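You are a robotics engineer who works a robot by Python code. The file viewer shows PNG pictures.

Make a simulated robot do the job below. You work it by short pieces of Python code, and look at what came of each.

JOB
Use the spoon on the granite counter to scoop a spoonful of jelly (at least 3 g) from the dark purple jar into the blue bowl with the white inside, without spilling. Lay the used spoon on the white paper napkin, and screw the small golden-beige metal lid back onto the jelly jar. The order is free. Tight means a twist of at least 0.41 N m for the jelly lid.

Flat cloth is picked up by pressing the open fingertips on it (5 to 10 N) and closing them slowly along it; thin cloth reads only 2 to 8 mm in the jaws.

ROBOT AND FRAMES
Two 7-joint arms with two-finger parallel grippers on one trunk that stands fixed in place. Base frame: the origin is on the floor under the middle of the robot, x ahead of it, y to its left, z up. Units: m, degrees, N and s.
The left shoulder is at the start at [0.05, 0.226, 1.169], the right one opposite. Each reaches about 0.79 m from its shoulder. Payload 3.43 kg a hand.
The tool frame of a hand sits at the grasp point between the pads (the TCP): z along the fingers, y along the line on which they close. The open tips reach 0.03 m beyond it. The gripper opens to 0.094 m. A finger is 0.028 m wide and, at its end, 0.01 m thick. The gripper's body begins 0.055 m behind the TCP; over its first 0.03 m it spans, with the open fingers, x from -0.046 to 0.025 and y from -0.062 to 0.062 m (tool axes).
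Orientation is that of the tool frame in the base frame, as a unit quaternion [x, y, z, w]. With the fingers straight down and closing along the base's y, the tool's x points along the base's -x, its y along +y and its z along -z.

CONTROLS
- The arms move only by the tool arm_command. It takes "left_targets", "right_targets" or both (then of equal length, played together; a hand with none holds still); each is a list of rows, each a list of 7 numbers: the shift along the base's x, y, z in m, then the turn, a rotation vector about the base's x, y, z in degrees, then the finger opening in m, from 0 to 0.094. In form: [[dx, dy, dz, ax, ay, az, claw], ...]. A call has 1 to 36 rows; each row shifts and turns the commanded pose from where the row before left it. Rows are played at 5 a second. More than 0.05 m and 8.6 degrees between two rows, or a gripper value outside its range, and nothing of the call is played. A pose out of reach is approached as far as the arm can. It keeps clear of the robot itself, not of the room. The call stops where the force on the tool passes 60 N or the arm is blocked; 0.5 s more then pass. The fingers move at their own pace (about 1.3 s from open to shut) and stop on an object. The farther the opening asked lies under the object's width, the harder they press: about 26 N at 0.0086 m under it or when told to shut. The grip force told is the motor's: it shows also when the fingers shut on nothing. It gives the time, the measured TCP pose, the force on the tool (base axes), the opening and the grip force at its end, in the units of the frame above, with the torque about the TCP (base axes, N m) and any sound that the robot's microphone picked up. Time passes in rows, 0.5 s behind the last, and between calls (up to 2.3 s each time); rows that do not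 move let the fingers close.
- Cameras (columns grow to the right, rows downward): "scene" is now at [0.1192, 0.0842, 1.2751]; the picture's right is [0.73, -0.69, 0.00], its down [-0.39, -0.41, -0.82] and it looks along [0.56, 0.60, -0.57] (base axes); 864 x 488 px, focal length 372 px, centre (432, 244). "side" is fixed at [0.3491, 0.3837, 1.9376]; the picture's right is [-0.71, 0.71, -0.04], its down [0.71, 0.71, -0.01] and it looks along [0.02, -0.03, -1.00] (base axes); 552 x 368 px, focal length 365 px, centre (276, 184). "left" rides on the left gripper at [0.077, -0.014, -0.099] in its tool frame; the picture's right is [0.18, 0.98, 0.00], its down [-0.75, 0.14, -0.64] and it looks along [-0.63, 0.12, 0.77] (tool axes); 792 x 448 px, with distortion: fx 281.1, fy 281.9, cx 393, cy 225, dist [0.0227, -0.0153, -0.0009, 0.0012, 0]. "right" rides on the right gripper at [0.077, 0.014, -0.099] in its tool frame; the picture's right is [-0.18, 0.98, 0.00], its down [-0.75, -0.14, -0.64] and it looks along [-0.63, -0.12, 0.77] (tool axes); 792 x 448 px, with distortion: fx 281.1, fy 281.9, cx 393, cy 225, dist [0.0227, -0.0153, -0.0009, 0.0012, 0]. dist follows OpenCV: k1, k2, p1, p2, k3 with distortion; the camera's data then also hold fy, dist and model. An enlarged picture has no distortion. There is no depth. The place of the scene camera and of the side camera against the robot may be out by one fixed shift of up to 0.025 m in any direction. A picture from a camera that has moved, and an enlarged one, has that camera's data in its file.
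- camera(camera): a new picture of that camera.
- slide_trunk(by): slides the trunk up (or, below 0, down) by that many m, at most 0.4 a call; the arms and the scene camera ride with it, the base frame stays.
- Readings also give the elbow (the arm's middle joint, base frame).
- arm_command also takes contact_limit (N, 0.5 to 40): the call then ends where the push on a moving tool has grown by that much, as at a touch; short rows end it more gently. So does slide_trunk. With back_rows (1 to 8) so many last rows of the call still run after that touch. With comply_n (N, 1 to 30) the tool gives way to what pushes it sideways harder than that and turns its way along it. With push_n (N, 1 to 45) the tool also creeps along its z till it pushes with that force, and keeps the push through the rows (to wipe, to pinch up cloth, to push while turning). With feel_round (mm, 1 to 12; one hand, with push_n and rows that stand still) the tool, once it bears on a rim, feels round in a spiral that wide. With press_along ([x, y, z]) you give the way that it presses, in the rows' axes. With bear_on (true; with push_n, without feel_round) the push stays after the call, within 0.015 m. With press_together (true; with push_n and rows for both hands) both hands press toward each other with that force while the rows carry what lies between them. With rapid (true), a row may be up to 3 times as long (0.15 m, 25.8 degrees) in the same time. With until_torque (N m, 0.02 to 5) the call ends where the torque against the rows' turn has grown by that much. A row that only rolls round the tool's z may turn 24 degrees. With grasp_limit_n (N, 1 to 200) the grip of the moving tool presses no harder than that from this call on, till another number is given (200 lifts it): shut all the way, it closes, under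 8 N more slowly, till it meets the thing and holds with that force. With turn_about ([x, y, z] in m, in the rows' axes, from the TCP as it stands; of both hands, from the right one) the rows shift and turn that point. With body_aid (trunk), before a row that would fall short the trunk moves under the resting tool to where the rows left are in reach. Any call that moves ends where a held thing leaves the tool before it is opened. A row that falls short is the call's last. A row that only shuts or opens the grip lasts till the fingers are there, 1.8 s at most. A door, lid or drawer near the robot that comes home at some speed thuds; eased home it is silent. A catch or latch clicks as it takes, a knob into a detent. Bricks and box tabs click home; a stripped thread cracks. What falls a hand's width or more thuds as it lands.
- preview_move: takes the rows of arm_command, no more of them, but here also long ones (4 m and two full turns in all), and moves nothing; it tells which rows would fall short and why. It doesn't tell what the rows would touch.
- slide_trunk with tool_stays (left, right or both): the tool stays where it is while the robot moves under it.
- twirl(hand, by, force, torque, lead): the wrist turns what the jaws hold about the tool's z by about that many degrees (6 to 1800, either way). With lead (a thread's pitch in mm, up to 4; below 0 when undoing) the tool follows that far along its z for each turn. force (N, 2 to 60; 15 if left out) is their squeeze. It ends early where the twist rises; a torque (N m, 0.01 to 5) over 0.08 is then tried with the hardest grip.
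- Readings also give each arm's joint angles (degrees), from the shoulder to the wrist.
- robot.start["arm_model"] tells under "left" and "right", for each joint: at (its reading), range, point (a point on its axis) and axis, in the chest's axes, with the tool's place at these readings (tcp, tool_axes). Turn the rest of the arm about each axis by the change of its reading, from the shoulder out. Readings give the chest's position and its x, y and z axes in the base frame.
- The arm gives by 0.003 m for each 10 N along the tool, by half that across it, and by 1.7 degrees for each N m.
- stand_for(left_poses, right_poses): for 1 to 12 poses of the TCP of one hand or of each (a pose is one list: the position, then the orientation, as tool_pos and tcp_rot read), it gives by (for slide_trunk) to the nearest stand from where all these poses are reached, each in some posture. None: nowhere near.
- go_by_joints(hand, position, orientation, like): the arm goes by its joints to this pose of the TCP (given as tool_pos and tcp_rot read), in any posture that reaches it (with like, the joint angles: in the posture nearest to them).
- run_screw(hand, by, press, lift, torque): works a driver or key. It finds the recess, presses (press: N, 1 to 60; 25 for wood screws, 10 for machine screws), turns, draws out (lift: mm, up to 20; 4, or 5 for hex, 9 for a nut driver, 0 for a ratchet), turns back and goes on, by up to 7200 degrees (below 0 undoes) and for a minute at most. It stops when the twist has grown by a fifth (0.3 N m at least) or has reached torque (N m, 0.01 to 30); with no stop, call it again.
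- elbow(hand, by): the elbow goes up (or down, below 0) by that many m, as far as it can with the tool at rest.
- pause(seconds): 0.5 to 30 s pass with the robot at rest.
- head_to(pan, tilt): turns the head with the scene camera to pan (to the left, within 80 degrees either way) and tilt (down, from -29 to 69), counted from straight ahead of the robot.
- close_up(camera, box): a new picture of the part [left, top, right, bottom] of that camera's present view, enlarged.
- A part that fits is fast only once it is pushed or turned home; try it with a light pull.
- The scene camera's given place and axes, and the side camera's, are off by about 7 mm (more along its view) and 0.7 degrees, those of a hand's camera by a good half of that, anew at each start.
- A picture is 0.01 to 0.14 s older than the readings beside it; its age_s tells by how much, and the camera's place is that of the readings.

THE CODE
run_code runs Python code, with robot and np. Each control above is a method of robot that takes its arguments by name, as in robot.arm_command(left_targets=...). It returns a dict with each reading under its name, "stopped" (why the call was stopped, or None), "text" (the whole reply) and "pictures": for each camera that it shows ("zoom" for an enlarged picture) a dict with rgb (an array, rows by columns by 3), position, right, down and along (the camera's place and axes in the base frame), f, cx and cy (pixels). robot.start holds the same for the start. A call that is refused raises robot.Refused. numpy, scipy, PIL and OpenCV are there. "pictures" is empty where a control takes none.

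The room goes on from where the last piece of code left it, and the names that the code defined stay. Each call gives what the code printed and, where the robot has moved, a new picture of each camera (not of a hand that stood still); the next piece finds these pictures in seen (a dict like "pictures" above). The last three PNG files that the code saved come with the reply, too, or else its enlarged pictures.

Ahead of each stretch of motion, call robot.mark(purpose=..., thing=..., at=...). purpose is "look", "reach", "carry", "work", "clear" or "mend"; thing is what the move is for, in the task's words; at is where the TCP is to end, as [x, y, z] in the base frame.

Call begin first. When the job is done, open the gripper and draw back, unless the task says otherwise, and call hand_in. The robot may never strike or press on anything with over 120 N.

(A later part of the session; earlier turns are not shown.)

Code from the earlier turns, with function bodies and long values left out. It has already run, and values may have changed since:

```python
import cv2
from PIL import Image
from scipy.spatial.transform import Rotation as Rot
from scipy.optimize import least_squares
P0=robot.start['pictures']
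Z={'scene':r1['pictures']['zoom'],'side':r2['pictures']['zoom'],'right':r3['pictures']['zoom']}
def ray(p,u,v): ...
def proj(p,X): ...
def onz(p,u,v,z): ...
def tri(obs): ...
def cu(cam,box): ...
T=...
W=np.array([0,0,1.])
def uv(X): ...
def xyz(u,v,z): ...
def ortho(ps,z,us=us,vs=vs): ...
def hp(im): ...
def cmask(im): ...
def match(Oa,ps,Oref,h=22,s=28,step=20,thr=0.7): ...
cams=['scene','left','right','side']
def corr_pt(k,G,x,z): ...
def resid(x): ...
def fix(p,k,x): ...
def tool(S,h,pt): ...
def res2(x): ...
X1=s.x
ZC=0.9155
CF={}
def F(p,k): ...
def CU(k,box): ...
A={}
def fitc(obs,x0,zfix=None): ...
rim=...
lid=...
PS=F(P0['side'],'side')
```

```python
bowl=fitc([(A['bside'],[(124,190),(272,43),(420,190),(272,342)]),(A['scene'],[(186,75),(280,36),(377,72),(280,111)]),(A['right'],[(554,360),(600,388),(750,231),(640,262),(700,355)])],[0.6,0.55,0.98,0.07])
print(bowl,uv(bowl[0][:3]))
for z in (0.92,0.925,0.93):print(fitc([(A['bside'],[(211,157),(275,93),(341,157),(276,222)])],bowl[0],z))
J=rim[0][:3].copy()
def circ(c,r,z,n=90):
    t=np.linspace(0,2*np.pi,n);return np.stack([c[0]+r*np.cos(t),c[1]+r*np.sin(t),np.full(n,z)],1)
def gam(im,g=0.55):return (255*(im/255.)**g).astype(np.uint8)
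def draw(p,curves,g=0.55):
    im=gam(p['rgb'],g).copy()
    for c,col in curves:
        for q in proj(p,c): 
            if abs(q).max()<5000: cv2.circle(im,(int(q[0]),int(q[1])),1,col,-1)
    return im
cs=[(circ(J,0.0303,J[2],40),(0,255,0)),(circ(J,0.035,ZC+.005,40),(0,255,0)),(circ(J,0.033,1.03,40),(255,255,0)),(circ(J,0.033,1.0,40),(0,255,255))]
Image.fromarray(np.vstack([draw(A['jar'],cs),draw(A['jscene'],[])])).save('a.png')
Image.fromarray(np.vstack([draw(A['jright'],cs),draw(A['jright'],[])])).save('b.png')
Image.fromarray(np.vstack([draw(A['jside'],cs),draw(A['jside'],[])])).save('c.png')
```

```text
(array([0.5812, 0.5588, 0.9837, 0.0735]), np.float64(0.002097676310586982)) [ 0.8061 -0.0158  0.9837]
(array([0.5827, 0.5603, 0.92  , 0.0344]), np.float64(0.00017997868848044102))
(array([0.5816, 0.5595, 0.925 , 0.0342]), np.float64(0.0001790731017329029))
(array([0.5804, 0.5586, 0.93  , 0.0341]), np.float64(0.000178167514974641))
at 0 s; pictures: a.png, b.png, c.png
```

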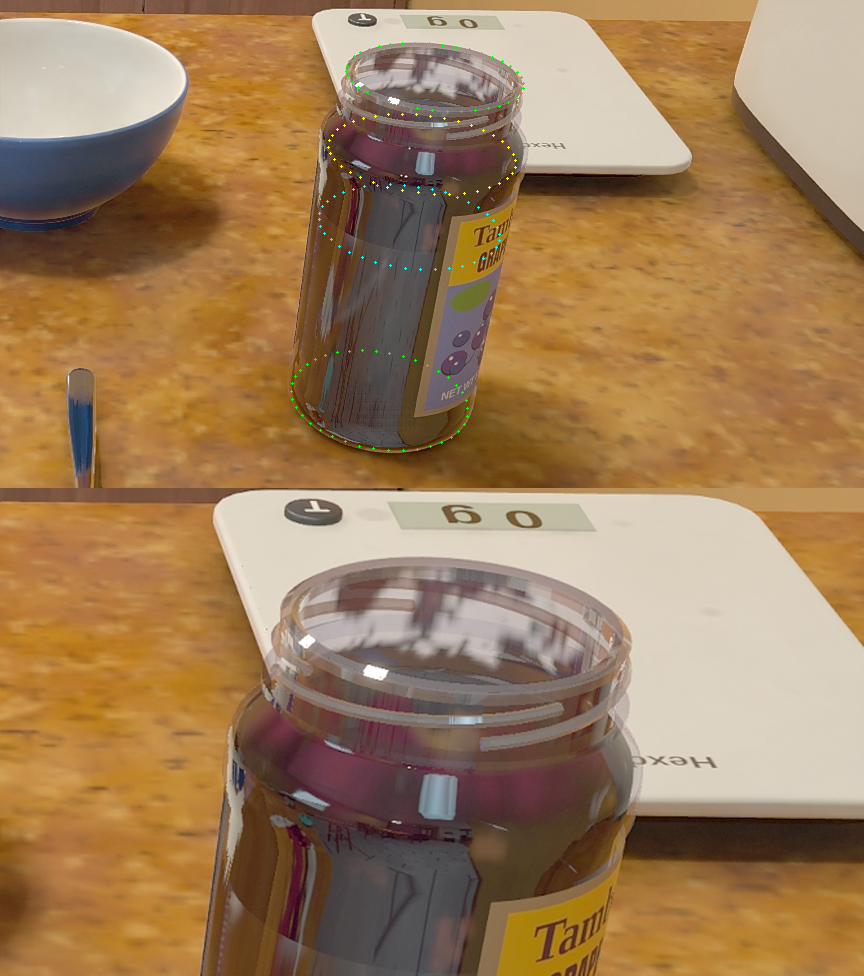

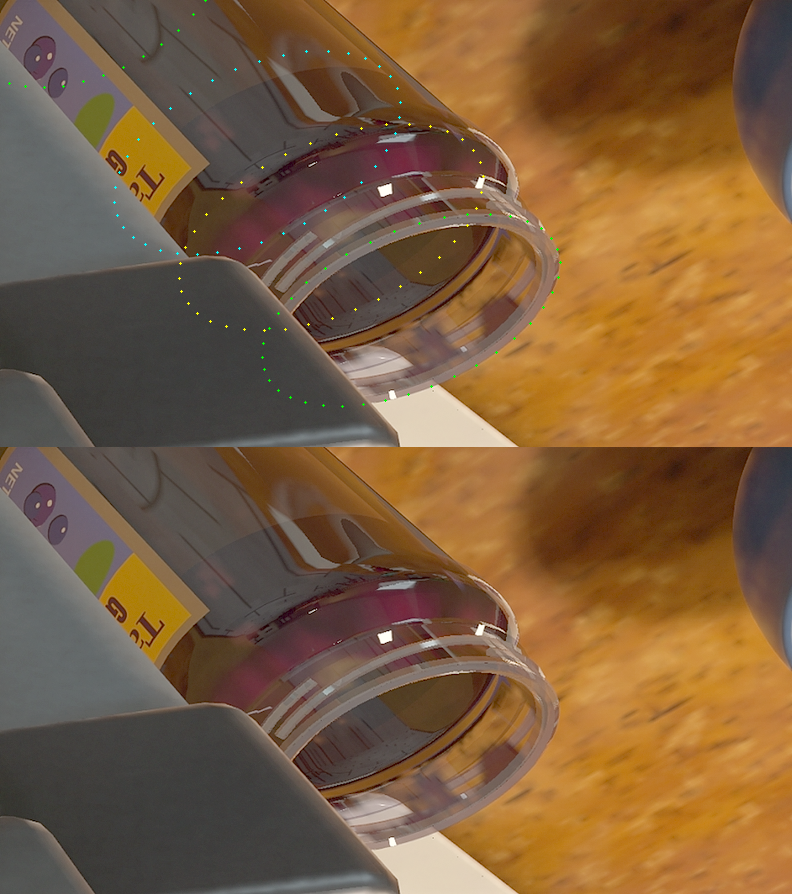

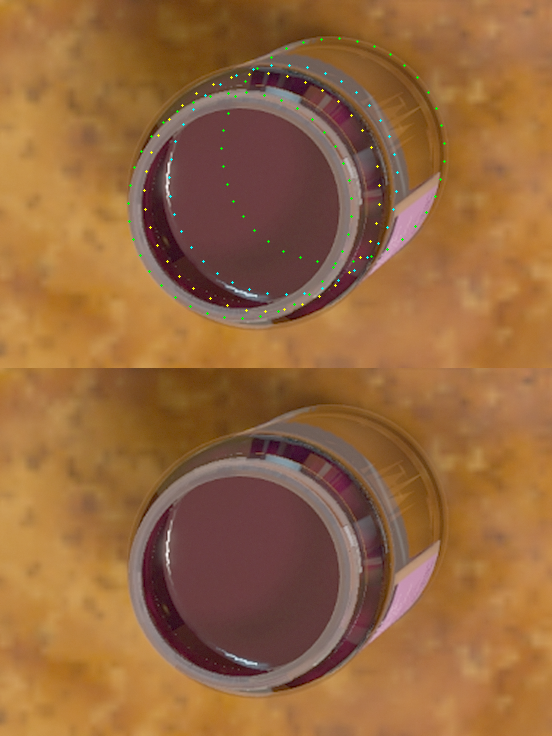

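```python
AM=robot.start['arm_model']
def fk(h,q,cz=1.1702,full=False):
    m=AM[h];R=np.eye(3);t=np.zeros(3);pts=[]
    for i in range(7):
        p=np.array(m['point'][i]);a=np.array(m['axis'][i]);a=a/np.linalg.norm(a)
        pts.append(R@p+t)
        Ri=Rot.from_rotvec(a*np.radians(q[i]-m['at'][i])).as_matrix()
        t=R@(p-Ri@p)+t;R=R@Ri
    c=np.array([0.0006,-0.0004,cz])
    P=R@np.array(m['tcp'])+t+c;Rt=R@np.array(m['tool_axes']).T
    return (P,Rt,np.array(pts)+c) if full else (P,Rt)
def ik(h,P,R,q0,cz=1.1702,w=1e-5,marg=1):
    rg=np.array(AM[h]['range']);q0=np.clip(np.array(q0,float),rg[:,0]+marg+.01,rg[:,1]-marg-.01)
    def r(q):
        p,Rt=fk(h,q,cz);return np.r_[p-P,0.2*Rot.from_matrix(Rt@R.T).as_rotvec(),w*(q-q0)]
    s=least_squares(r,q0,bounds=(rg[:,0]+marg,rg[:,1]-marg))
    return s.x,np.linalg.norm(s.fun[:3]),np.degrees(np.linalg.norm(s.fun[3:6])/0.2)
def az(a): a=np.radians(a);return np.array([np.cos(a),np.sin(a),0])
def Rside(a,down):  # fingers along azimuth a, pitched down; camera up
    z=az(a)*np.cos(np.radians(down))-W*np.sin(np.radians(down));x=az(a)*np.sin(np.radians(down))+W*np.cos(np.radians(down))
    return np.stack([x,np.cross(z,x),z],1)
def Q(R):return Rot.from_matrix(R).as_quat().tolist()
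for a,dn,zz,back in [(60,10,0.99,0.012),(62,15,0.99,0.012),(62,10,0.99,0.02),(62,15,1.0,0.02),(62,15,0.99,0.03),(62,15,0.99,0.045),(62,15,0.99,0.06)]:
    R=Rside(a,dn);P=np.array([J[0],J[1],zz])-back*R[:,2]
    print(a,dn,zz,back,robot.stand_for(right_poses=[P.tolist()+Q(R)])['text'])
    for cz in (1.17,1.10,1.03):
        print('   ',cz,*ik('right',P,R,[80,-15,-70,40,0,10,0],cz))
```

```text
60 10 0.99 0.012 by: -0.1
    1.17 [  70.7732  -22.      -90.725    39.8096   -5.9841   -3.3139 -100.0129] 0.004684264100935923 0.0177076483113334
    1.1 [  89.1052  -21.9998 -108.5119   45.4945  -16.7801   -6.9503  -59.5967] 2.479607328813009e-05 0.004475461824613956
    1.03 [ 101.7641  -22.     -112.8856   48.3226    3.8251   -5.5276  -66.0003] 4.530818311094427e-05 0.009392567125805605
62 15 0.99 0.012 by: -0.1
    1.17 [  72.8643  -22.      -89.9868   39.5039 -110.5083    6.8125    5.4475] 0.005718347723079264 0.17155865338412202
    1.1 [  83.5917  -21.3655  -93.0036   43.2326 -109.0113   10.6098   15.8978] 2.1330998264390717e-05 0.009272328183614932
    1.03 [ 100.5093  -21.9993 -107.3574   44.9465  -82.2178    7.5746   14.7253] 1.4458436964692963e-05 0.009928839015245298
62 10 0.99 0.02 by: -0.1
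    1.17 [ 72.907  -20.998  -94.8194  40.4844 -52.65    -1.6791 -48.6898] 3.925873597935569e-06 0.0018123810623700378
    1.1 [  91.3188  -20.1849 -111.3912   48.5693  -35.0745   -6.8389  -38.175 ] 1.217321178439992e-06 0.0005260368788588473
    1.03 [ 103.9703  -20.4599 -115.6872   51.1296  -26.9679   -4.9405  -32.2559] 1.7114380390050543e-06 0.0008049110918177577
62 15 1.0 0.02 by: -0.1
    1.17 [  71.1325  -20.9362  -83.2018   42.2271 -116.3248   10.961     4.6446] 1.9531924631124067e-05 0.008544790976194752
    1.1 [  81.48    -18.8316  -85.9268   48.1486 -117.9589   15.4101   18.0417] 1.3825493687978673e-05 0.006799624519598477
    1.03 [ 108.3178  -22.     -117.7804   48.8661  -61.9538    2.3247    8.4573] 3.5916027436908614e-05 0.023391746228242995
62 15 0.99 0.03 by: -0.1
    1.17 [  85.7118  -20.6657 -114.7303   46.6835  -36.4211   -5.8541  -38.9919] 1.065293266144547e-06 0.0005143755944065545
    1.1 [  99.9066  -20.6909 -120.4643   52.5673  -26.3392   -5.8806  -33.1202] 1.7446830803916045e-06 0.0008478171316313821
    1.03 [ 110.6758  -20.7854 -121.5016   53.6958  -23.5932   -1.7087  -25.9961] 1.8843757403526048e-06 0.0009751153370381763
62 15 0.99 0.045 by: -0.1
    1.17 [  89.4737  -17.8025 -117.919    54.1041  -31.9231   -9.7924  -39.1927] 1.6511214507124803e-06 0.0006797873994863308
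    1.1 [ 102.8435  -17.9486 -121.5317   59.0916  -23.4876   -8.8532  -34.0359] 1.9556430256987e-06 0.0008872400588004294
    1.03 [ 113.5457  -18.0748 -122.2503   59.8941  -20.9044   -4.3519  -27.0273] 2.0343386716047497e-06 0.0009893487991320129
62 15 0.99 0.06 by: -0.1
    1.17 [  92.341   -15.1301 -119.5433   60.5218  -28.9139  -12.8951  -39.9515] 1.9366560956892922e-06 0.0007591634529134203
    1.1 [ 105.2642  -15.3262 -122.0543   64.8979  -21.4703  -11.3342  -34.9754] 2.099823688186898e-06 0.000902815421174963
    1.03 [ 115.9586  -15.4633 -122.5799   65.4402  -18.9256   -6.5536  -28.0499] 2.1482719187386464e-06 0.0009923617886116822
at 0 s; pictures: scene, side
```

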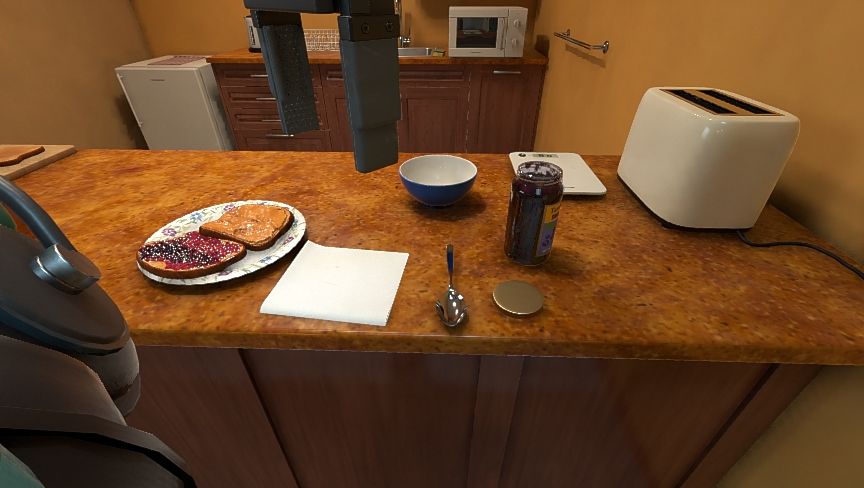

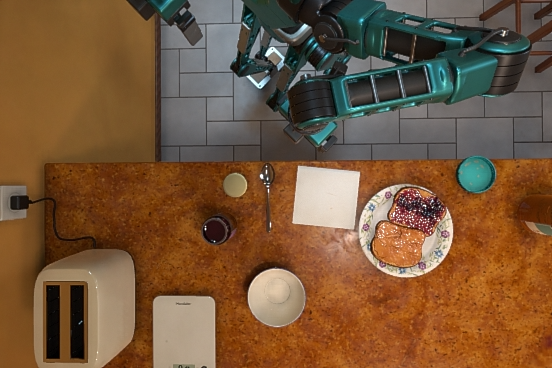

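```python
ST=dict(robot.start)
def cur(h): return np.array(ST[h+'_tool_pos']),Rot.from_quat(ST[h+'_tcp_rot']).as_matrix()
def rows_from(start,poses,g):
    P,R=start;out=[]
    for i,(p,r) in enumerate(poses):
        out.append((p-P).tolist()+np.degrees(Rot.from_matrix(r@R.T).as_rotvec()).tolist()+[float(g[i] if hasattr(g,'__len__') else g)]);P,R=p,r
    return out
def lin(a,b,n):
    rv=Rot.from_matrix(b[1]@a[1].T).as_rotvec()
    return [(a[0]+(b[0]-a[0])*t,Rot.from_rotvec(rv*t).as_matrix()@a[1]) for t in np.arange(1,n+1)/n]
for a,dn,zz,back in [(60,10,0.99,0.012),(62,10,1.0,0.02),(60,10,1.09,0.012),(60,10,1.09,0.0),(60,0,1.09,0.012),(70,10,1.09,0.012),(80,10,1.09,0.012)]:
    R=Rside(a,dn);P=np.array([J[0],J[1],zz])-back*R[:,2]
    r=robot.preview_move(right_targets=rows_from(cur('right'),lin(cur('right'),(P-0.1*R[:,2],R),24)+lin((P-0.1*R[:,2],R),(P,R),5),0.094))
    print(a,dn,zz,back,r['text'])
print(r.keys())
```

```text
60 10 0.99 0.012 every row is in reach
62 10 1.0 0.02 every row is in reach
60 10 1.09 0.012 every row is in reach
60 10 1.09 0.0 every row is in reach
60 0 1.09 0.012 every row is in reach
70 10 1.09 0.012 every row is in reach
80 10 1.09 0.012 right hand would fall short: row 29 (row 29: joint 2 at its end (1 is at the shoulder); short by 0.009 m and 0.0 degrees; no clear posture reaches the last pose from here; with body_aid the robot looks for a place from which the rows are in reach)
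dict_keys(['stopped', 'text', 'right hand would fall short', 'pictures'])
at 0 s; pictures: scene, side
```

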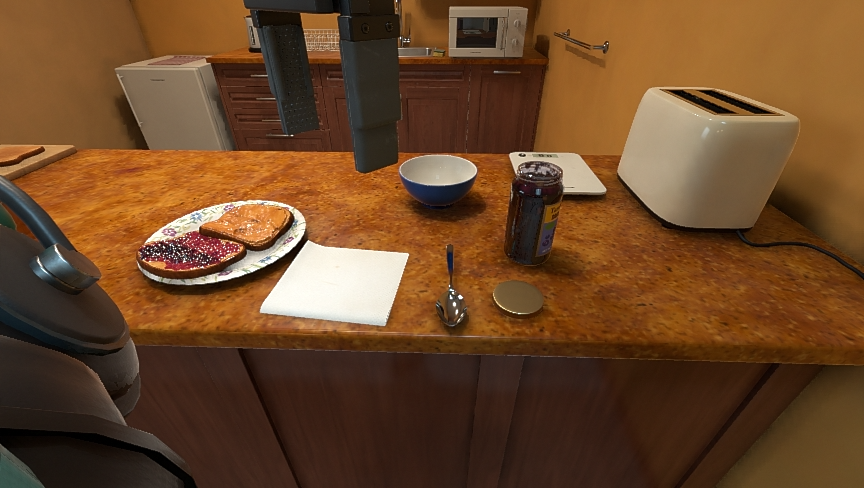

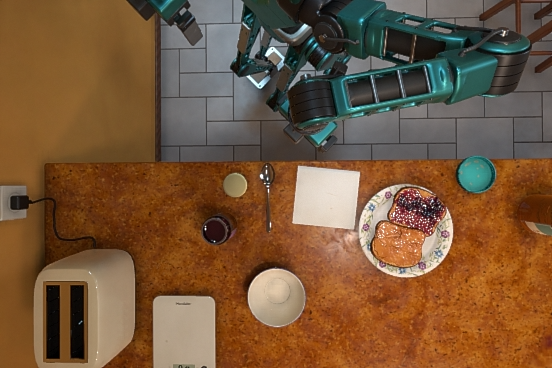

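```python
UG=0.623   # grasp place on the handle
# spoon points in the lying frame: s from the bowl's middle toward the tip, y across, n up from the bowl's rim middle
UB=0.4922;ZB=0.930
pts=[]
for t in np.linspace(0,2*np.pi,36,endpoint=False):
    for ph in np.radians([0,25,50,75]):
        s_=0.0312*np.cos(t)*np.cos(ph);pts.append([s_,0.02*np.sin(t)*np.cos(ph),-0.08*s_-0.0145*np.sin(ph)**1.5])
for u in np.linspace(0.523,0.65,40):
    zt=np.interp(u,[0.523,0.545,0.65],[0.9325,0.934,0.9186])
    for y in(-.005,.005):
        for dz in(0,-0.003):pts.append([UB-u,y,zt+dz-ZB])
SP=np.array(pts)
def clear(h,z,th):
    c,s_=np.cos(np.radians(th)),np.sin(np.radians(th))
    H=h+SP[:,0]*c+SP[:,2]*s_;Zz=z-SP[:,0]*s_+SP[:,2]*c;r=np.hypot(H,SP[:,1])
    rin=np.interp(Zz,[1.030,1.042],[0.0325,0.0265])
    cl=np.where(Zz<J[2],rin-r,np.hypot(np.maximum(0.0265-r,0),Zz-J[2]))
    return cl.min()
for z in np.arange(0.97,1.101,0.01):
    for th in range(-4,91,2):
        hs=np.arange(-0.02,0.03,0.001);c=[clear(h,z,th) for h in hs]
        if max(c)>=0.003: print(round(z,3),th,round(hs[np.argmax(c)],3),round(max(c),4));break
def Rsp(d,pitch=0,roll=0): # spoon frame (s,y,n); d from u
    return Rot.from_euler('ZYX',[45+d,pitch,roll],degrees=True).as_matrix()
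def Rdown(a): x=az(a);return np.stack([x,np.cross(-W,x),-W],1)
PG=xyz(UG,-0.0395,ZC+0.031)
def mk(RG,PG=PG):
    R0=Rsp(180);B0=xyz(UB,-0.0397,ZB)
    return lambda B,d,p=0,r=0:(B+Rsp(d,p,r)@R0.T@(PG-B0),Rsp(d,p,r)@R0.T@RG)
BW=np.array([0.5816,0.5595,0.984]);LID=np.array([0.46,0.2765,0.9246])
def at(c,z):return np.array([c[0],c[1],z])
for name,ax,ds in (('cam up',405,[140,100,60]),('cam down',225,[260,340,420])):
    sp=mk(Rdown(ax))
    ps=[(cur('left')[0]*(1-t)+t*(PG+0.08*W)-0.05*W*(1-t),Rdown(180+(ax-180)*t)) for t in(.25,.5,.75,1)]+[(PG,Rdown(ax)),(PG+0.1*W,Rdown(ax))]
    ps+=[sp(xyz(0.5,0.0,1.09),ds[0],25),sp(xyz(0.58,-0.08,1.12),ds[1],55),sp(at(J,1.11),60,80),sp(at(J,0.98),60,80),sp(at(J,1.02),60,55),sp(at(J,1.06),60,40),sp(at(J,1.09),55,-4),
         sp(at(BW,1.07),20,-4),sp(at(BW,1.01),20,0),sp(at(BW,0.99),20,22,45),sp(at(BW,0.98),20,45,90),sp(at(BW,0.98),20,50,120),sp(at(BW,1.03),20,22,45),sp(xyz(0.6,0.16,1.0),40),sp(xyz(0.6,0.16,0.932),40)]
    q=ST['left_joint angles']
    for p,R in ps:
        q,e,ea=ik('left',p,R,q,1.12,marg=3);print(uv(p),np.round(q),round(e,4))
    print(name,robot.preview_move(left_targets=rows_from(cur('left'),[(p+0.05*W,R) for p,R in ps],0.03))['text'])
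```

```text
0.97 70 0.018 0.0044
0.98 66 0.018 0.0034
0.99 64 0.016 0.0043
1.0 60 0.015 0.0039
1.01 56 0.013 0.0041
1.02 50 0.011 0.0034
1.03 46 0.008 0.0044
1.04 38 0.005 0.0037
1.05 30 0.002 0.0036
1.06 28 -0.003 0.0031
1.07 4 -0.005 0.0039
1.08 0 -0.02 0.006
1.09 -4 -0.02 0.0051
1.1 -4 -0.02 0.0151
[0.4611 0.0293 1.1177] [  12.  138.   -0.  119.  -42.   80. -105.] 0.0
[0.5151 0.0063 1.0873] [ -2. 144.  -3. 110. -39.  70. -58.] 0.0
[ 0.569  -0.0166  1.0569] [-16. 144.  -0.  99. -38.  66.  -6.] 0.0
[ 0.623  -0.0395  1.0265] [-31. 144.   4.  85. -36.  66.  45.] 0.0
[ 0.623  -0.0395  0.9465] [-39. 143.   4.  88. -39.  55.  47.] 0.0
[ 0.623  -0.0395  1.0465] [-29. 144.   5.  84. -36.  69.  45.] 0.0
[ 0.5856 -0.0716  1.1602] [ -7. 139.  12.  99. -51.  61.  23.] 0.0
[ 0.5909 -0.1405  1.2366] [-16. 121.  34.  91. -41.  50. -22.] 0.0
[ 0.6267 -0.1655  1.2417] [-60. 128.  64.  48.   3.  84. -78.] 0.0
[ 0.6267 -0.1655  1.1117] [-63. 125.  44.  59.  18.  78. -99.] 0.0
[ 0.5992 -0.2131  1.1366] [-49. 139.  34.  60.   4.  73. -85.] 0.0
[ 0.5851 -0.2374  1.1567] [-52. 144.  49.  55. -20.  79. -68.] 0.0
[ 0.5544 -0.2677  1.0973] [-63. 144.  76.  74. -73.  91. -43.] 0.0372
[ 0.6833 -0.0608  1.0773] [ -62.  128.   71.   62.  -80.   99. -107.] 0.0
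[ 0.684  -0.0606  1.0265] [ -63.  128.   61.   63.  -73.   92. -108.] 0.0
[ 0.701  -0.0667  1.0497] [ -63.  144.   39.   45.  -60.  112. -130.] 0.0603
[ 0.7255 -0.0628  1.0723] [ -63.  144.   34.   61.  -95.  112. -169.] 0.1025
[ 0.7267 -0.0599  1.0748] [ -63.  144.   27.   78. -118.  112. -169.] 0.1035
[ 0.701  -0.0667  1.0897] [ -60.  144.   39.   46.  -60.  112. -131.] 0.0624
[0.4999 0.0758 1.0165] [-42.  85.  63. 123. -82. 109. -65.] 0.0
[0.4999 0.0758 0.9485] [-48.  81.  55. 126. -91.  99. -66.] 0.0
cam up left hand would fall short: row 13, 14, 16, 17, 18, 19, 20 (row 13: joint 1, 2 at its end (1 is at the shoulder); short by 0.041 m and 25.0 degrees; another posture of the arm reaches the last pose; with body_aid the robot looks for a place from which the rows are in reach)
[0.4611 0.0293 1.1177] [  10.  126.    8.  119.  -50.   89. -141.] 0.0
[0.5151 0.0063 1.0873] [  -3.  129.    9.  110.  -52.   81. -136.] 0.0
[ 0.569  -0.0166  1.0569] [ -18.  132.   11.   99.  -51.   75. -132.] 0.0
[ 0.623  -0.0395  1.0265] [ -32.  136.   14.   85.  -47.   71. -128.] 0.0
[ 0.623  -0.0395  0.9465] [ -41.  135.   13.   88.  -50.   60. -126.] 0.0
[ 0.623  -0.0395  1.0465] [ -31.  137.   14.   84.  -46.   74. -129.] 0.0
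[0.5192 0.1099 1.1602] [  6. 144.  -3. 107. -55.  97. -47.] 0.0
[ 0.5221 -0.0592  1.2366] [-26. 144.  17.  74.  -6. 112.  42.] 0.0566
[ 0.6267 -0.1655  1.2417] [-46. 137.  24.  48.  33.  88.  90.] 0.0
[ 0.6267 -0.1655  1.1117] [-56. 132.  24.  59.  33.  82.  73.] 0.0
[ 0.5992 -0.2131  1.1366] [-46. 144.  21.  60.  16.  74.  89.] 0.0
[ 0.5851 -0.2374  1.1567] [-52. 144.  48.  55. -19.  79. 111.] 0.0
[ 0.5544 -0.2677  1.0973] [-63. 144.  76.  74. -73.  91. 137.] 0.0371
[ 0.6833 -0.0608  1.0773] [-62. 128.  71.  62. -80.  99.  73.] 0.0
[ 0.684  -0.0606  1.0265] [-63. 128.  61.  63. -73.  92.  71.] 0.0
[ 0.701  -0.0667  1.0497] [-63. 144.  39.  45. -60. 112.  50.] 0.0603
[ 0.7255 -0.0628  1.0723] [-63. 144.  34.  60. -99. 112.  -1.] 0.1006
[ 0.7267 -0.0599  1.0748] [ -63.  144.   31.   72. -132.  112.  -30.] 0.0821
[ 0.701  -0.0667  1.0897] [-60. 144.  39.  46. -60. 112.  49.] 0.0624
[0.4999 0.0758 1.0165] [  6. 141. -22. 123. -47.  58.  92.] 0.0
[0.4999 0.0758 0.9485] [ -4. 137. -24. 126. -56.  46.  97.] 0.0
cam down left hand would fall short: row 8, 9, 10, 11, 12, 13, 14, 16, 17, 18, 19, 20 (row 8: joint 2, 6 at its end (1 is at the shoulder); short by 0.129 m and 59.0 degrees; another posture of the arm reaches the last pose; with body_aid the robot looks for a place from which the rows are in reach)
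at 0 s; pictures: scene, side
```

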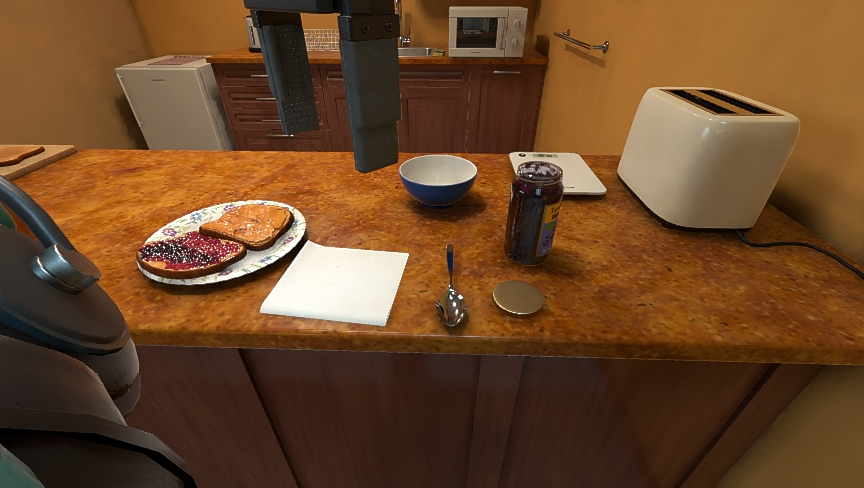

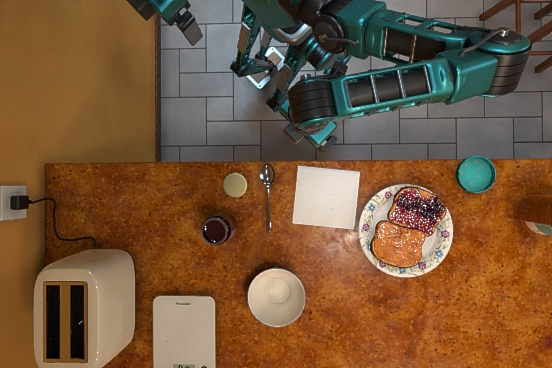

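```python
def ikm(h,P,R,q0,cz,w=2e-6):
    rg=np.array(AM[h]['range']);q0=np.clip(np.array(q0,float),rg[:,0]+.5,rg[:,1]-.5)
    def r(q):
        p,Rt=fk(h,q,cz);m=np.minimum(q-rg[:,0],rg[:,1]-q)
        return np.r_[p-P,0.2*Rot.from_matrix(Rt@R.T).as_rotvec(),w*(q-q0),1e-3*np.exp(-m/12)]
    s=least_squares(r,q0,bounds=(rg[:,0],rg[:,1]),ftol=1e-10,gtol=1e-14)
    return s.x,np.linalg.norm(s.fun[:3]),np.minimum(s.x-rg[:,0],rg[:,1]-s.x).min()
sp=mk(Rdown(45))
ps=[('pre',(PG+0.08*W,Rdown(45))),('g',(PG,Rdown(45))),('',sp(xyz(0.5,0.0,1.09),140,25)),('',sp(xyz(0.58,-0.08,1.12),100,55)),('above',sp(at(J,1.11),60,80)),('in',sp(at(J,0.98),60,80)),('',sp(at(J,1.02),60,55)),('',sp(at(J,1.06),60,30)),('out60',sp(at(J,1.09),60,-4)),('out45',sp(at(J,1.09),45,-4)),('out30',sp(at(J,1.09),30,-4)),
    ('bowl',sp(at(BW,1.08),20,-4)),('',sp(at(BW,1.01),20,0)),('',sp(at(BW,0.99),20,22,-45)),('',sp(at(BW,0.98),20,45,-90)),('',sp(at(BW,0.98),20,50,-120)),('',sp(at(BW,1.03),20,22,-45)),('nap',sp(xyz(0.6,0.16,1.0),40)),('nap',sp(xyz(0.6,0.16,0.932),40)),
    ('lid',(at(LID,0.947),Rdown(45))),('lid up',(at(LID,1.11),Rdown(45))),('jar',(at(J,1.11),Rdown(45))),('jar',(at(J,1.08),Rdown(45)))]
for q,cz in (([-31,140,4,85,-36,66,45],1.12),([125,45,-130,85,-80,90,45],1.12),([125,45,-130,85,-80,90,45],1.14)):
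    print()
    for n,(p,R) in ps:
        q,e,m=ikm('left',p,R,q,cz);print(n,uv(p),np.round(q),round(e,4),round(m),uv(fk('left',q,cz,True)[2][3]))
```

```text
pre [ 0.623  -0.0395  1.0265] [-40. 125.  33.  85. -62.  82.  59.] 0.0 22 [0.4585 0.2026 1.2507]
g [ 0.623  -0.0395  0.9465] [-46. 126.  27.  88. -63.  68.  60.] 0.0 20 [0.4683 0.1905 1.2365]
 [ 0.5856 -0.0716  1.1602] [-24. 119.  46.  99. -74.  82.  34.] 0.0 28 [0.4332 0.251  1.2605]
 [ 0.5909 -0.1405  1.2366] [-30. 114.  55.  91. -55.  57. -14.] 0.0 33 [0.4423 0.2579 1.2363]
above [ 0.6267 -0.1655  1.2417] [-51. 132.  41.  48.  20.  85. -85.] 0.0 15 [0.4721 0.1524 1.243 ]
in [ 0.6267 -0.1655  1.1117] [ -55.  133.   22.   59.   35.   82. -108.] 0.0 11 [0.4798 0.1469 1.2252]
 [ 0.5992 -0.2131  1.1366] [-53. 136.  43.  60.  -5.  73. -80.] 0.0 11 [0.472  0.1334 1.2461]
 [ 0.5774 -0.2508  1.1397] [-59. 146.  64.  54. -40.  84. -59.] 0.0 1 [0.467  0.0738 1.2476]
out60 [ 0.5641 -0.2739  1.0973] [-66. 147.  79.  68. -75.  94. -41.] 0.0332 0 [0.473  0.0562 1.2246]
out45 [ 0.5368 -0.253   1.0973] [-66. 147.  81.  72. -76.  98. -52.] 0.0184 0 [0.4728 0.0563 1.2252]
out30 [ 0.5158 -0.2257  1.0973] [-66. 147.  83.  75. -76. 102. -63.] 0.0012 0 [0.4726 0.0564 1.2257]
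bowl [ 0.6833 -0.0608  1.0873] [ -49.  134.   46.   61.  -65.   91. -110.] 0.0 13 [0.468  0.1472 1.2528]
 [ 0.684  -0.0606  1.0265] [ -52.  134.   37.   63.  -57.   83. -113.] 0.0 13 [0.4732 0.1438 1.2421]
 [ 0.6931 -0.0448  1.0499] [ -36.  111.   26.   74.  -26.   58. -129.] 0.0 30 [0.4522 0.2643 1.2021]
 [ 0.7145 -0.0317  1.0726] [  -6.   78.   10.   88.  -18.   29. -128.] 0.0 44 [0.415  0.3249 1.0588]
 [ 0.7171 -0.033   1.075 ] [  -0.   51.   16.  101.  -34.    3. -129.] 0.0 43 [0.3765 0.2797 0.9319]
 [ 0.6931 -0.0448  1.0899] [ -32.  113.   24.   71.  -25.   62. -126.] 0.0 34 [0.4483 0.2607 1.2188]
nap [0.4999 0.0758 1.0165] [ 20. 117. -18. 123. -66.  79. -73.] 0.0 21 [0.3684 0.3353 1.2535]
nap [0.4999 0.0758 0.9485] [ 19. 110. -27. 126. -78.  74. -69.] 0.0 18 [0.3892 0.3379 1.2152]
lid [ 0.5208 -0.1298  0.947 ] [-52. 135.  40. 101. -66.  67.  84.] 0.0 12 [0.4721 0.14   1.2454]
lid up [ 0.5208 -0.1298  1.11  ] [-44. 134.  57.  90. -60.  94.  81.] 0.0 13 [0.4568 0.1566 1.2721]
jar [ 0.6297 -0.1598  1.11  ] [-58. 144.  61.  55. -64.  98.  59.] 0.0 3 [0.4671 0.0809 1.25  ]
jar [ 0.6297 -0.1598  1.08  ] [-58. 143.  57.  59. -62.  93.  60.] 0.0 4 [0.47   0.0867 1.2456]

pre [ 0.623  -0.0395  1.0265] [ 124.   63. -119.   85.  -76.   93.   64.] 0.0 22 [0.4752 0.2147 1.1969]
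g [ 0.623  -0.0395  0.9465] [ 109.   66. -112.   88.  -82.   85.   65.] 0.0 30 [0.4819 0.2183 1.1582]
 [ 0.5856 -0.0716  1.1602] [ 138.   66. -109.   99.  -83.   91.   36.] 0.0 24 [0.4563 0.2438 1.2198]
 [ 0.5909 -0.1405  1.2366] [125.  69. -92.  91. -67.  66.  -8.] 0.0 45 [0.4646 0.2447 1.1933]
above [ 0.6267 -0.1655  1.2417] [103.  53. -78.  48. -22.  86. -67.] 0.0 29 [0.4943 0.1528 1.1678]
in [ 0.6267 -0.1655  1.1117] [ 88.  60. -81.  59. -16.  78. -82.] 0.0 37 [0.4937 0.183  1.1167]
 [ 0.5992 -0.2131  1.1366] [107.  51. -94.  60. -36.  79. -65.] 0.0 36 [0.4934 0.142  1.1778]
 [ 0.5774 -0.2508  1.1397] [ 118.   36. -108.   54.  -46.   86.  -57.] 0.0 29 [0.4723 0.0741 1.2358]
out60 [ 0.5641 -0.2739  1.0973] [ 118.   15. -122.   43.  -58.   97.  -53.] 0.0 18 [ 0.4277 -0.0232  1.2506]
out45 [ 0.5368 -0.253   1.0973] [ 123.   22. -120.   61.  -59.   94.  -59.] 0.0 21 [0.4399 0.0184 1.2675]
out30 [ 0.5158 -0.2257  1.0973] [ 126.   29. -119.   74.  -61.   92.  -68.] 0.0 23 [0.4484 0.0567 1.2751]
bowl [ 0.6833 -0.0608  1.0873] [ 125.   49. -122.   61.  -73.   96. -109.] 0.0 19 [0.4765 0.1518 1.2327]
 [ 0.684  -0.0606  1.0265] [ 117.   53. -118.   63.  -73.   92. -108.] 0.0 23 [0.4866 0.1577 1.2009]
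 [ 0.6931 -0.0448  1.0499] [ 108.   78. -102.   74.  -49.   66. -117.] 0.0 45 [0.4593 0.2733 1.1418]
 [ 0.7145 -0.0317  1.0726] [ 100.   91. -108.   88.   16.   29. -153.] 0.0 19 [0.4209 0.3277 1.1163]
 [ 0.7171 -0.033   1.075 ] [ 151.  111. -147.  105.   29.    4. -172.] 0.0379 0 [0.376  0.3497 1.0263]
 [ 0.6931 -0.0448  1.0899] [ 123.   75. -114.   71.  -46.   69. -115.] 0.0 33 [0.459  0.2687 1.1641]
nap [0.4999 0.0758 1.0165] [ 25. 111. -19. 123. -70.  86. -71.] 0.0 21 [0.3786 0.3439 1.2222]
nap [0.4999 0.0758 0.9485] [ 21. 109. -28. 126. -79.  76. -69.] 0.0 18 [0.39   0.3402 1.208 ]
lid [ 0.5208 -0.1298  0.947 ] [-52. 135.  40. 101. -66.  67.  84.] 0.0 12 [0.4721 0.14   1.2454]
lid up [ 0.5208 -0.1298  1.11  ] [-44. 134.  57.  90. -60.  94.  81.] 0.0 13 [0.4568 0.1566 1.2721]
jar [ 0.6297 -0.1598  1.11  ] [-58. 144.  61.  55. -64.  98.  59.] 0.0 3 [0.4671 0.0809 1.25  ]
jar [ 0.6297 -0.1598  1.08  ] [-58. 143.  57.  59. -62.  93.  60.] 0.0 4 [0.47   0.0867 1.2456]

pre [ 0.623  -0.0395  1.0265] [ 120.   64. -117.   86.  -77.   91.   64.] 0.0 24 [0.4772 0.2164 1.2069]
g [ 0.623  -0.0395  0.9465] [ 105.   66. -111.   88.  -84.   83.   65.] 0.0 32 [0.4831 0.2178 1.1693]
 [ 0.5856 -0.0716  1.1602] [ 135.   68. -108.  102.  -85.   90.   37.] 0.0 25 [0.4585 0.2479 1.2285]
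 [ 0.5909 -0.1405  1.2366] [123.  71. -93.  94. -68.  63.  -8.] 0.0 47 [0.4638 0.2513 1.2044]
above [ 0.6267 -0.1655  1.2417] [100.  55. -76.  51. -23.  84. -68.] 0.0 31 [0.4952 0.1595 1.1762]
in [ 0.6267 -0.1655  1.1117] [ 84.  60. -79.  59. -17.  78. -84.] 0.0 37 [0.4933 0.1838 1.1273]
 [ 0.5992 -0.2131  1.1366] [103.  52. -92.  62. -37.  77. -66.] 0.0 38 [0.4952 0.1458 1.186 ]
 [ 0.5774 -0.2508  1.1397] [ 115.   37. -106.   57.  -48.   84.  -56.] 0.0 31 [0.4779 0.0796 1.244 ]
out60 [ 0.5641 -0.2739  1.0973] [ 116.   16. -120.   46.  -60.   95.  -52.] 0.0 20 [ 0.4351 -0.0184  1.2624]
out45 [ 0.5368 -0.253   1.0973] [ 121.   24. -119.   63.  -62.   92.  -58.] 0.0 23 [0.4468 0.0209 1.2772]
out30 [ 0.5158 -0.2257  1.0973] [ 124.   30. -118.   77.  -64.   90.  -66.] 0.0 25 [0.4553 0.0582 1.284 ]
bowl [ 0.6833 -0.0608  1.0873] [ 123.   51. -120.   63.  -74.   94. -107.] 0.0 21 [0.48   0.1566 1.2421]
 [ 0.684  -0.0606  1.0265] [ 114.   54. -116.   64.  -75.   90. -108.] 0.0 25 [0.489  0.1603 1.2104]
 [ 0.6931 -0.0448  1.0499] [ 104.   78. -101.   74.  -48.   63. -119.] 0.0 46 [0.4588 0.2748 1.1564]
 [ 0.7145 -0.0317  1.0726] [  93.   90. -105.   87.   23.   30. -160.] 0.0 12 [0.4233 0.325  1.1357]
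 [ 0.7171 -0.033   1.075 ] [ 149.  111. -147.  105.   28.    5. -172.] 0.0428 0 [0.3715 0.3525 1.0445]
 [ 0.6931 -0.0448  1.0899] [ 120.   76. -114.   73.  -46.   66. -117.] 0.0 33 [0.4585 0.2714 1.1778]
nap [0.4999 0.0758 1.0165] [ 31. 106. -26. 124. -75.  88. -69.] 0.0 20 [0.3874 0.3481 1.2125]
nap [0.4999 0.0758 0.9485] [ 24. 105. -33. 126. -83.  75. -67.] 0.0 18 [0.3954 0.3418 1.2102]
lid [ 0.5208 -0.1298  0.947 ] [ 92.  56. -93. 101. -89.  88.  89.] 0.0 27 [0.4968 0.1639 1.1452]
lid up [ 0.5208 -0.1298  1.11  ] [ 131.   49. -118.   92.  -64.   93.   83.] 0.0 22 [0.4663 0.1587 1.2738]
jar [ 0.6297 -0.1598  1.11  ] [ 122.   37. -121.   58.  -63.   95.   60.] 0.0 20 [0.4699 0.0854 1.2655]
jar [ 0.6297 -0.1598  1.08  ] [ 119.   39. -119.   61.  -66.   92.   62.] 0.0 23 [0.4771 0.0916 1.2501]
at 0 s; pictures: none, as the robot has not moved
```

```python
cz=1.13
q1,e,m=ikm('left',PG+0.07*W,Rdown(45),[120,64,-117,86,-77,91,64],cz);print(q1)
q0=np.array(ST['left_joint angles'])
for t in np.linspace(0,1,11):
    p,R,js=fk('left',q0+(q1-q0)*t,cz,True);print(round(t,1),uv(p),uv(R[:,2]),'elbow',uv(js[3]),'cam',uv(p+R@[0.077,-0.014,-0.099]))
print('right tcp',uv(cur('right')[0]))
for a in (55,60,65):
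  for back in (0.005,0.01,0.1,0.17):
    R=Rside(a,5);P=at(J,1.003)-back*R[:,2]
    q,e,m=ikm('right',P,R,[80,-15,-70,40,0,10,0],cz);js=fk('right',q,cz,True)[2];print(a,back,np.round(q),round(e,4),round(m,1),uv(js[3]),uv(js[5]))
_=cu('side',[210,0,400,160])
```

```text
[ 119.6377   64.065  -116.703    86.0707  -77.5616   91.237    64.1631]
0.0 [0.4067 0.0515 1.1577] [-0.0002  0.0009 -1.    ] elbow [0.3364 0.3334 1.2993] cam [0.3424 0.0959 1.2567]
0.1 [0.439  0.0654 1.1501] [-0.0469 -0.1318 -0.9902] elbow [0.3421 0.3549 1.2625] cam [0.3661 0.0882 1.2505]
0.2 [0.4683 0.0734 1.1335] [-0.0938 -0.2415 -0.9659] elbow [0.3529 0.3657 1.2255] cam [0.4042 0.0736 1.2422]
0.3 [0.4939 0.0724 1.1105] [-0.1415 -0.321  -0.9365] elbow [0.3683 0.3662 1.1914] cam [0.4527 0.0548 1.2285]
0.4 [0.5154 0.0615 1.0845] [-0.1876 -0.3662 -0.9114] elbow [0.3874 0.3572 1.1633] cam [0.5054 0.0324 1.2069]
0.5 [0.533  0.0423 1.0589] [-0.226  -0.3758 -0.8987] elbow [0.4084 0.3403 1.1435] cam [0.5555 0.0073 1.178 ]
0.6 [0.5475 0.0184 1.0363] [-0.2481 -0.3512 -0.9028] elbow [0.4296 0.3177 1.1336] cam [ 0.5988 -0.0176  1.1458]
0.7 [ 0.5609 -0.0059  1.0188] [-0.2436 -0.2959 -0.9236] elbow [0.4489 0.2916 1.1344] cam [ 0.634  -0.0373  1.1167]
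0.8 [ 0.5761 -0.026   1.008 ] [-0.2031 -0.2151 -0.9552] elbow [0.4644 0.2646 1.1458] cam [ 0.6621 -0.0467  1.098 ]
0.9 [ 0.5962 -0.0382  1.0062] [-0.1214 -0.1146 -0.986 ] elbow [0.4744 0.2389 1.1669] cam [ 0.6845 -0.0427  1.0963]
1.0 [ 0.623  -0.0395  1.0165] [ 0. -0. -1.] elbow [0.4774 0.2165 1.1959] cam [ 0.7    -0.0255  1.1155]
right tcp [ 0.2111 -0.1901  1.2677]
55 0.005 [ 75. -23. -90.  43. -20. -12. -83.] 0.0021 0.0 [ 0.1582 -0.2839  1.0574] [ 0.4365 -0.1944  1.0204]
55 0.01 [ 75. -22. -91.  45. -20. -13. -82.] 0.0 0.9 [ 0.1569 -0.2886  1.0583] [ 0.4335 -0.1944  1.0205]
55 0.1 [ 81.  -3. -98.  81. -14. -30. -80.] 0.0 20.2 [ 0.1111 -0.3819  1.0777] [ 0.3452 -0.21    1.0283]
55 0.17 [  88.    7. -105.  101.  -16.  -40.  -72.] 0.0 30.3 [ 0.0766 -0.4239  1.1125] [ 0.2766 -0.2221  1.0344]
60 0.005 [ 75. -23. -90.  40. -41.  -4. -62.] 0.001 0.0 [ 0.1586 -0.2843  1.0597] [ 0.4411 -0.2103  1.0202]
60 0.01 [ 76. -22. -91.  42. -36.  -5. -66.] 0.0 1.4 [ 0.1566 -0.2914  1.0608] [ 0.4373 -0.2114  1.0205]
60 0.1 [  83.   -1. -100.   79.  -20.  -22.  -72.] 0.0 21.7 [ 0.1072 -0.3893  1.0882] [ 0.3507 -0.2346  1.0283]
60 0.17 [  89.   10. -107.   98.  -22.  -30.  -66.] 0.0 32.9 [ 0.0661 -0.4331  1.1185] [ 0.2833 -0.2526  1.0344]
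65 0.005 [  75.  -23.  -90.   37.   13.    5. -116.] 0.0023 0.0 [ 0.159  -0.2847  1.0619] [ 0.4449 -0.2264  1.0204]
65 0.01 [ 74. -22. -86.  38.  -9.   4. -98.] 0.0 1.0 [ 0.1561 -0.2883  1.055 ] [ 0.4425 -0.2279  1.0204]
65 0.1 [  83.   -0. -100.   76.  -33.  -13.  -60.] 0.0 22.8 [ 0.1035 -0.3937  1.0888] [ 0.3583 -0.2586  1.0283]
65 0.17 [  88.   12. -105.   94.  -32.  -20.  -58.] 0.0 35.1 [ 0.0568 -0.44    1.1142] [ 0.2927 -0.2824  1.0344]
at 0 s; pictures: 047_zoom.png
```

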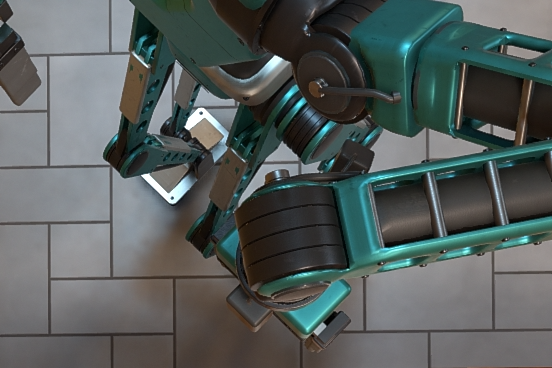

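```python
def upd(r,show=True):
    for k,v in r.items():
        if k not in('pictures',):ST[k]=v
    if show:print(r['text'])
    return r
Ppre=PG+0.07*W
robot.mark(purpose='reach',thing='spoon',at=PG.tolist())
upd(robot.slide_trunk(by=-0.05))
q1,e,m=ikm('left',Ppre,Rdown(45),[120,64,-117,86,-77,91,64],ST['chest position'][2])
upd(robot.go_by_joints(hand='left',position=Ppre.tolist(),orientation=Q(Rdown(45)),like=q1.tolist()))
```

```text
time_s: 1.2
left_tool_pos: [0.2515, 0.3232, 1.1482]
left_tcp_rot: [0.0, 1.0, 0.0, -0.001]
left_ft_force: [-0.7, -0.2, -0.1]
left_ft_torque: [-0.01, 0.01, -0.02]
left_finger_gap: 0.0939
left_finger_force: 0.0
left_joint angles: [22.5, 124.5, 10.0, 124.9, -43.5, 96.8, -146.2]
left_elbow: [0.0005, 0.4727, 1.2896]
right_tool_pos: [0.2821, 0.0144, 1.2169]
right_tcp_rot: [0.0, 1.0, 0.001, 0.0]
right_ft_force: [-0.1, -0.7, -0.4]
right_ft_torque: [0.03, 0.01, 0.01]
right_finger_gap: 0.0939
right_finger_force: 0.0
right_joint angles: [124.4, 9.7, -70.3, 92.8, -52.4, 109.8, -83.9]
right_elbow: [0.2931, -0.2574, 1.2951]
trunk travel left (down, up): [-0.147, 0.12]
chest position: [0.0002, 0.0002, 1.1203]
chest axes: [[1.0, 0.0, 0.0001], [0.0, 1.0, 0.0], [-0.0001, 0.0, 1.0]]
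head pan, tilt: [46.8, 34.6]
time_s: 5.9
left_tool_pos: [0.4686, 0.4122, 1.016]
left_tcp_rot: [0.923, 0.384, -0.001, 0.0]
left_ft_force: [0.1, 0.0, 0.2]
left_ft_torque: [0.01, -0.01, 0.01]
left_finger_gap: 0.0939
left_finger_force: 0.1
left_joint angles: [118.4, 64.0, -113.3, 85.4, -78.2, 93.6, 64.4]
left_elbow: [0.1861, 0.4914, 1.1834]
right_tool_pos: [0.2826, 0.0146, 1.2171]
right_tcp_rot: [0.001, 1.0, 0.001, 0.0]
right_ft_force: [0.6, 1.3, -0.3]
right_ft_torque: [-0.02, -0.02, -0.03]
right_finger_gap: 0.0939
right_finger_force: 0.1
right_joint angles: [124.5, 9.8, -70.6, 93.0, -52.3, 109.5, -84.0]
right_elbow: [0.2956, -0.2595, 1.2962]
trunk travel left (down, up): [-0.147, 0.12]
chest position: [-0.0, 0.0003, 1.1213]
chest axes: [[1.0, 0.0, -0.0001], [0.0, 1.0, 0.0], [0.0001, 0.0, 1.0]]
head pan, tilt: [46.8, 34.6]
at 6 s; pictures: scene, right, left, side
```

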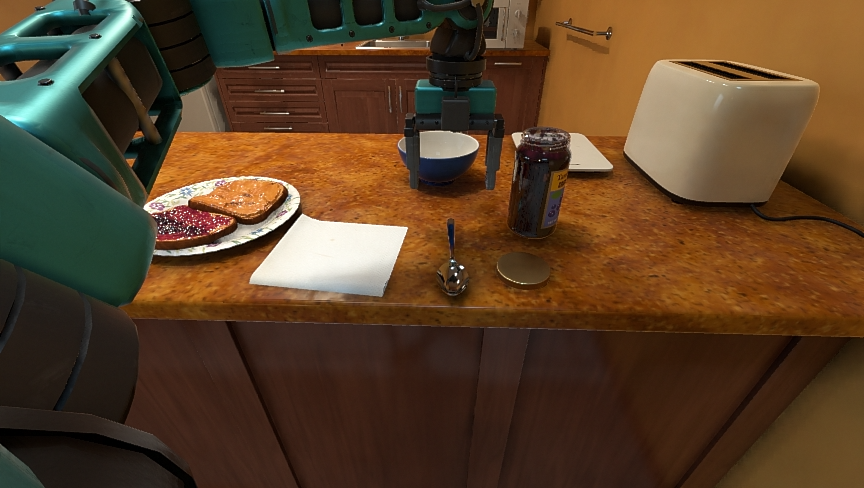

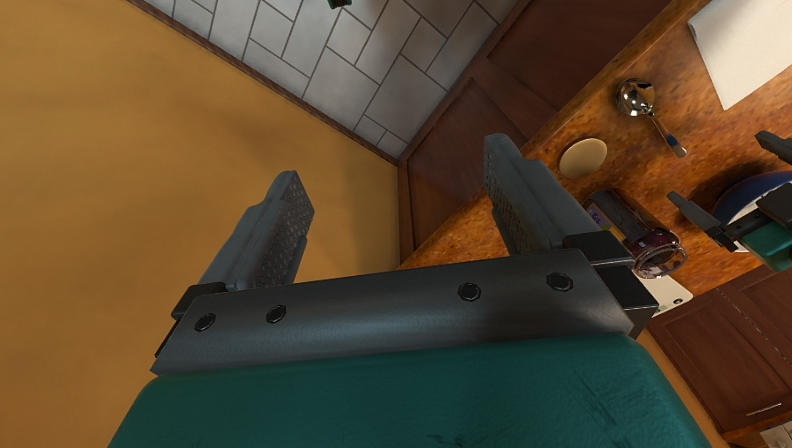

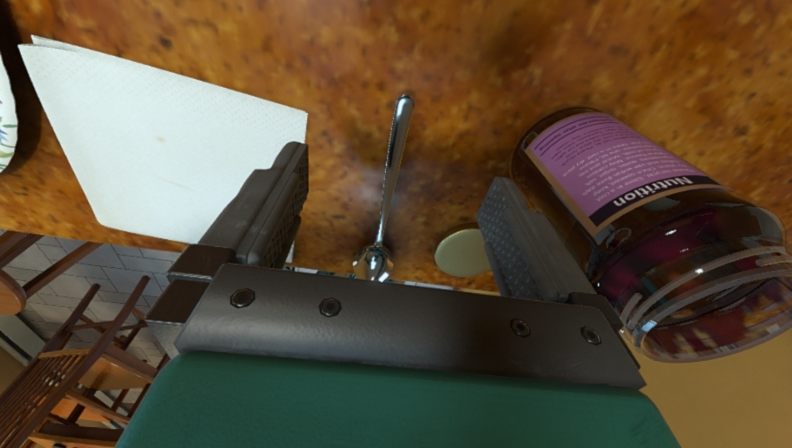

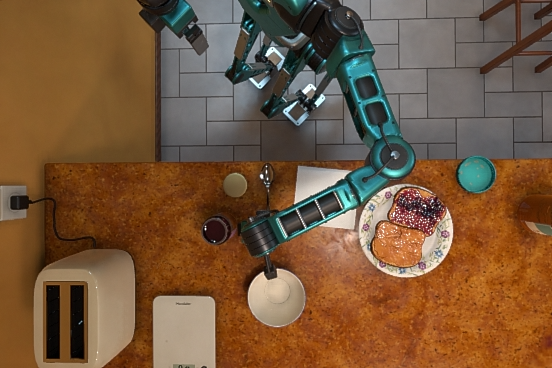

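```python
B1={'l':CU('left',[280,70,500,290]),'lj':CU('left',[560,200,792,380]),'s':CU('scene',[380,70,600,240])}
Lf=F(seen['left'],'left')
# counter height: match this view against the corrected side view
sideF=[F(p,'side') for p in T['side']]
Os=ortho(sideF,ZC);Ol=ortho([Lf,B1['l']],ZC)
mm=match(Ol,None,Os,h=18,s=12,step=12,thr=0.7)
Ga=np.array([m[0] for m in mm]);Gb=np.array([m[1] for m in mm]);print(len(mm))
o=Lf['position']
def r(x):
    d=Ga-o;g=o+d*((x[2]-o[2])/d[:,2])[:,None];e=g-Gb;e[:,0]-=x[0]-x[3]*(Gb[:,1]-0.41);e[:,1]-=x[1]+x[3]*(Gb[:,0]-.47);return e[:,:2].ravel()
s=least_squares(r,[0,0,ZC,0],loss='soft_l1',f_scale=0.0005);print(s.x,np.std(s.fun))
spw=xyz(UB,-0.0397,ZB)+SP@Rsp(180).T
Image.fromarray(np.vstack([draw(B1['l'],[(spw[::4],(0,255,0)),(spw[146::4],(0,255,0))],0.8),draw(B1['lj'],[(circ(J,0.0303,J[2]),(0,255,0))],0.7)])).save('a.png')
Image.fromarray(B1['s']['rgb']).save('b.png')
```

```text
137
[ 0.0018 -0.0011  0.9144  0.0012] 0.0001769257201803587
at 6 s; pictures: a.png, b.png
```

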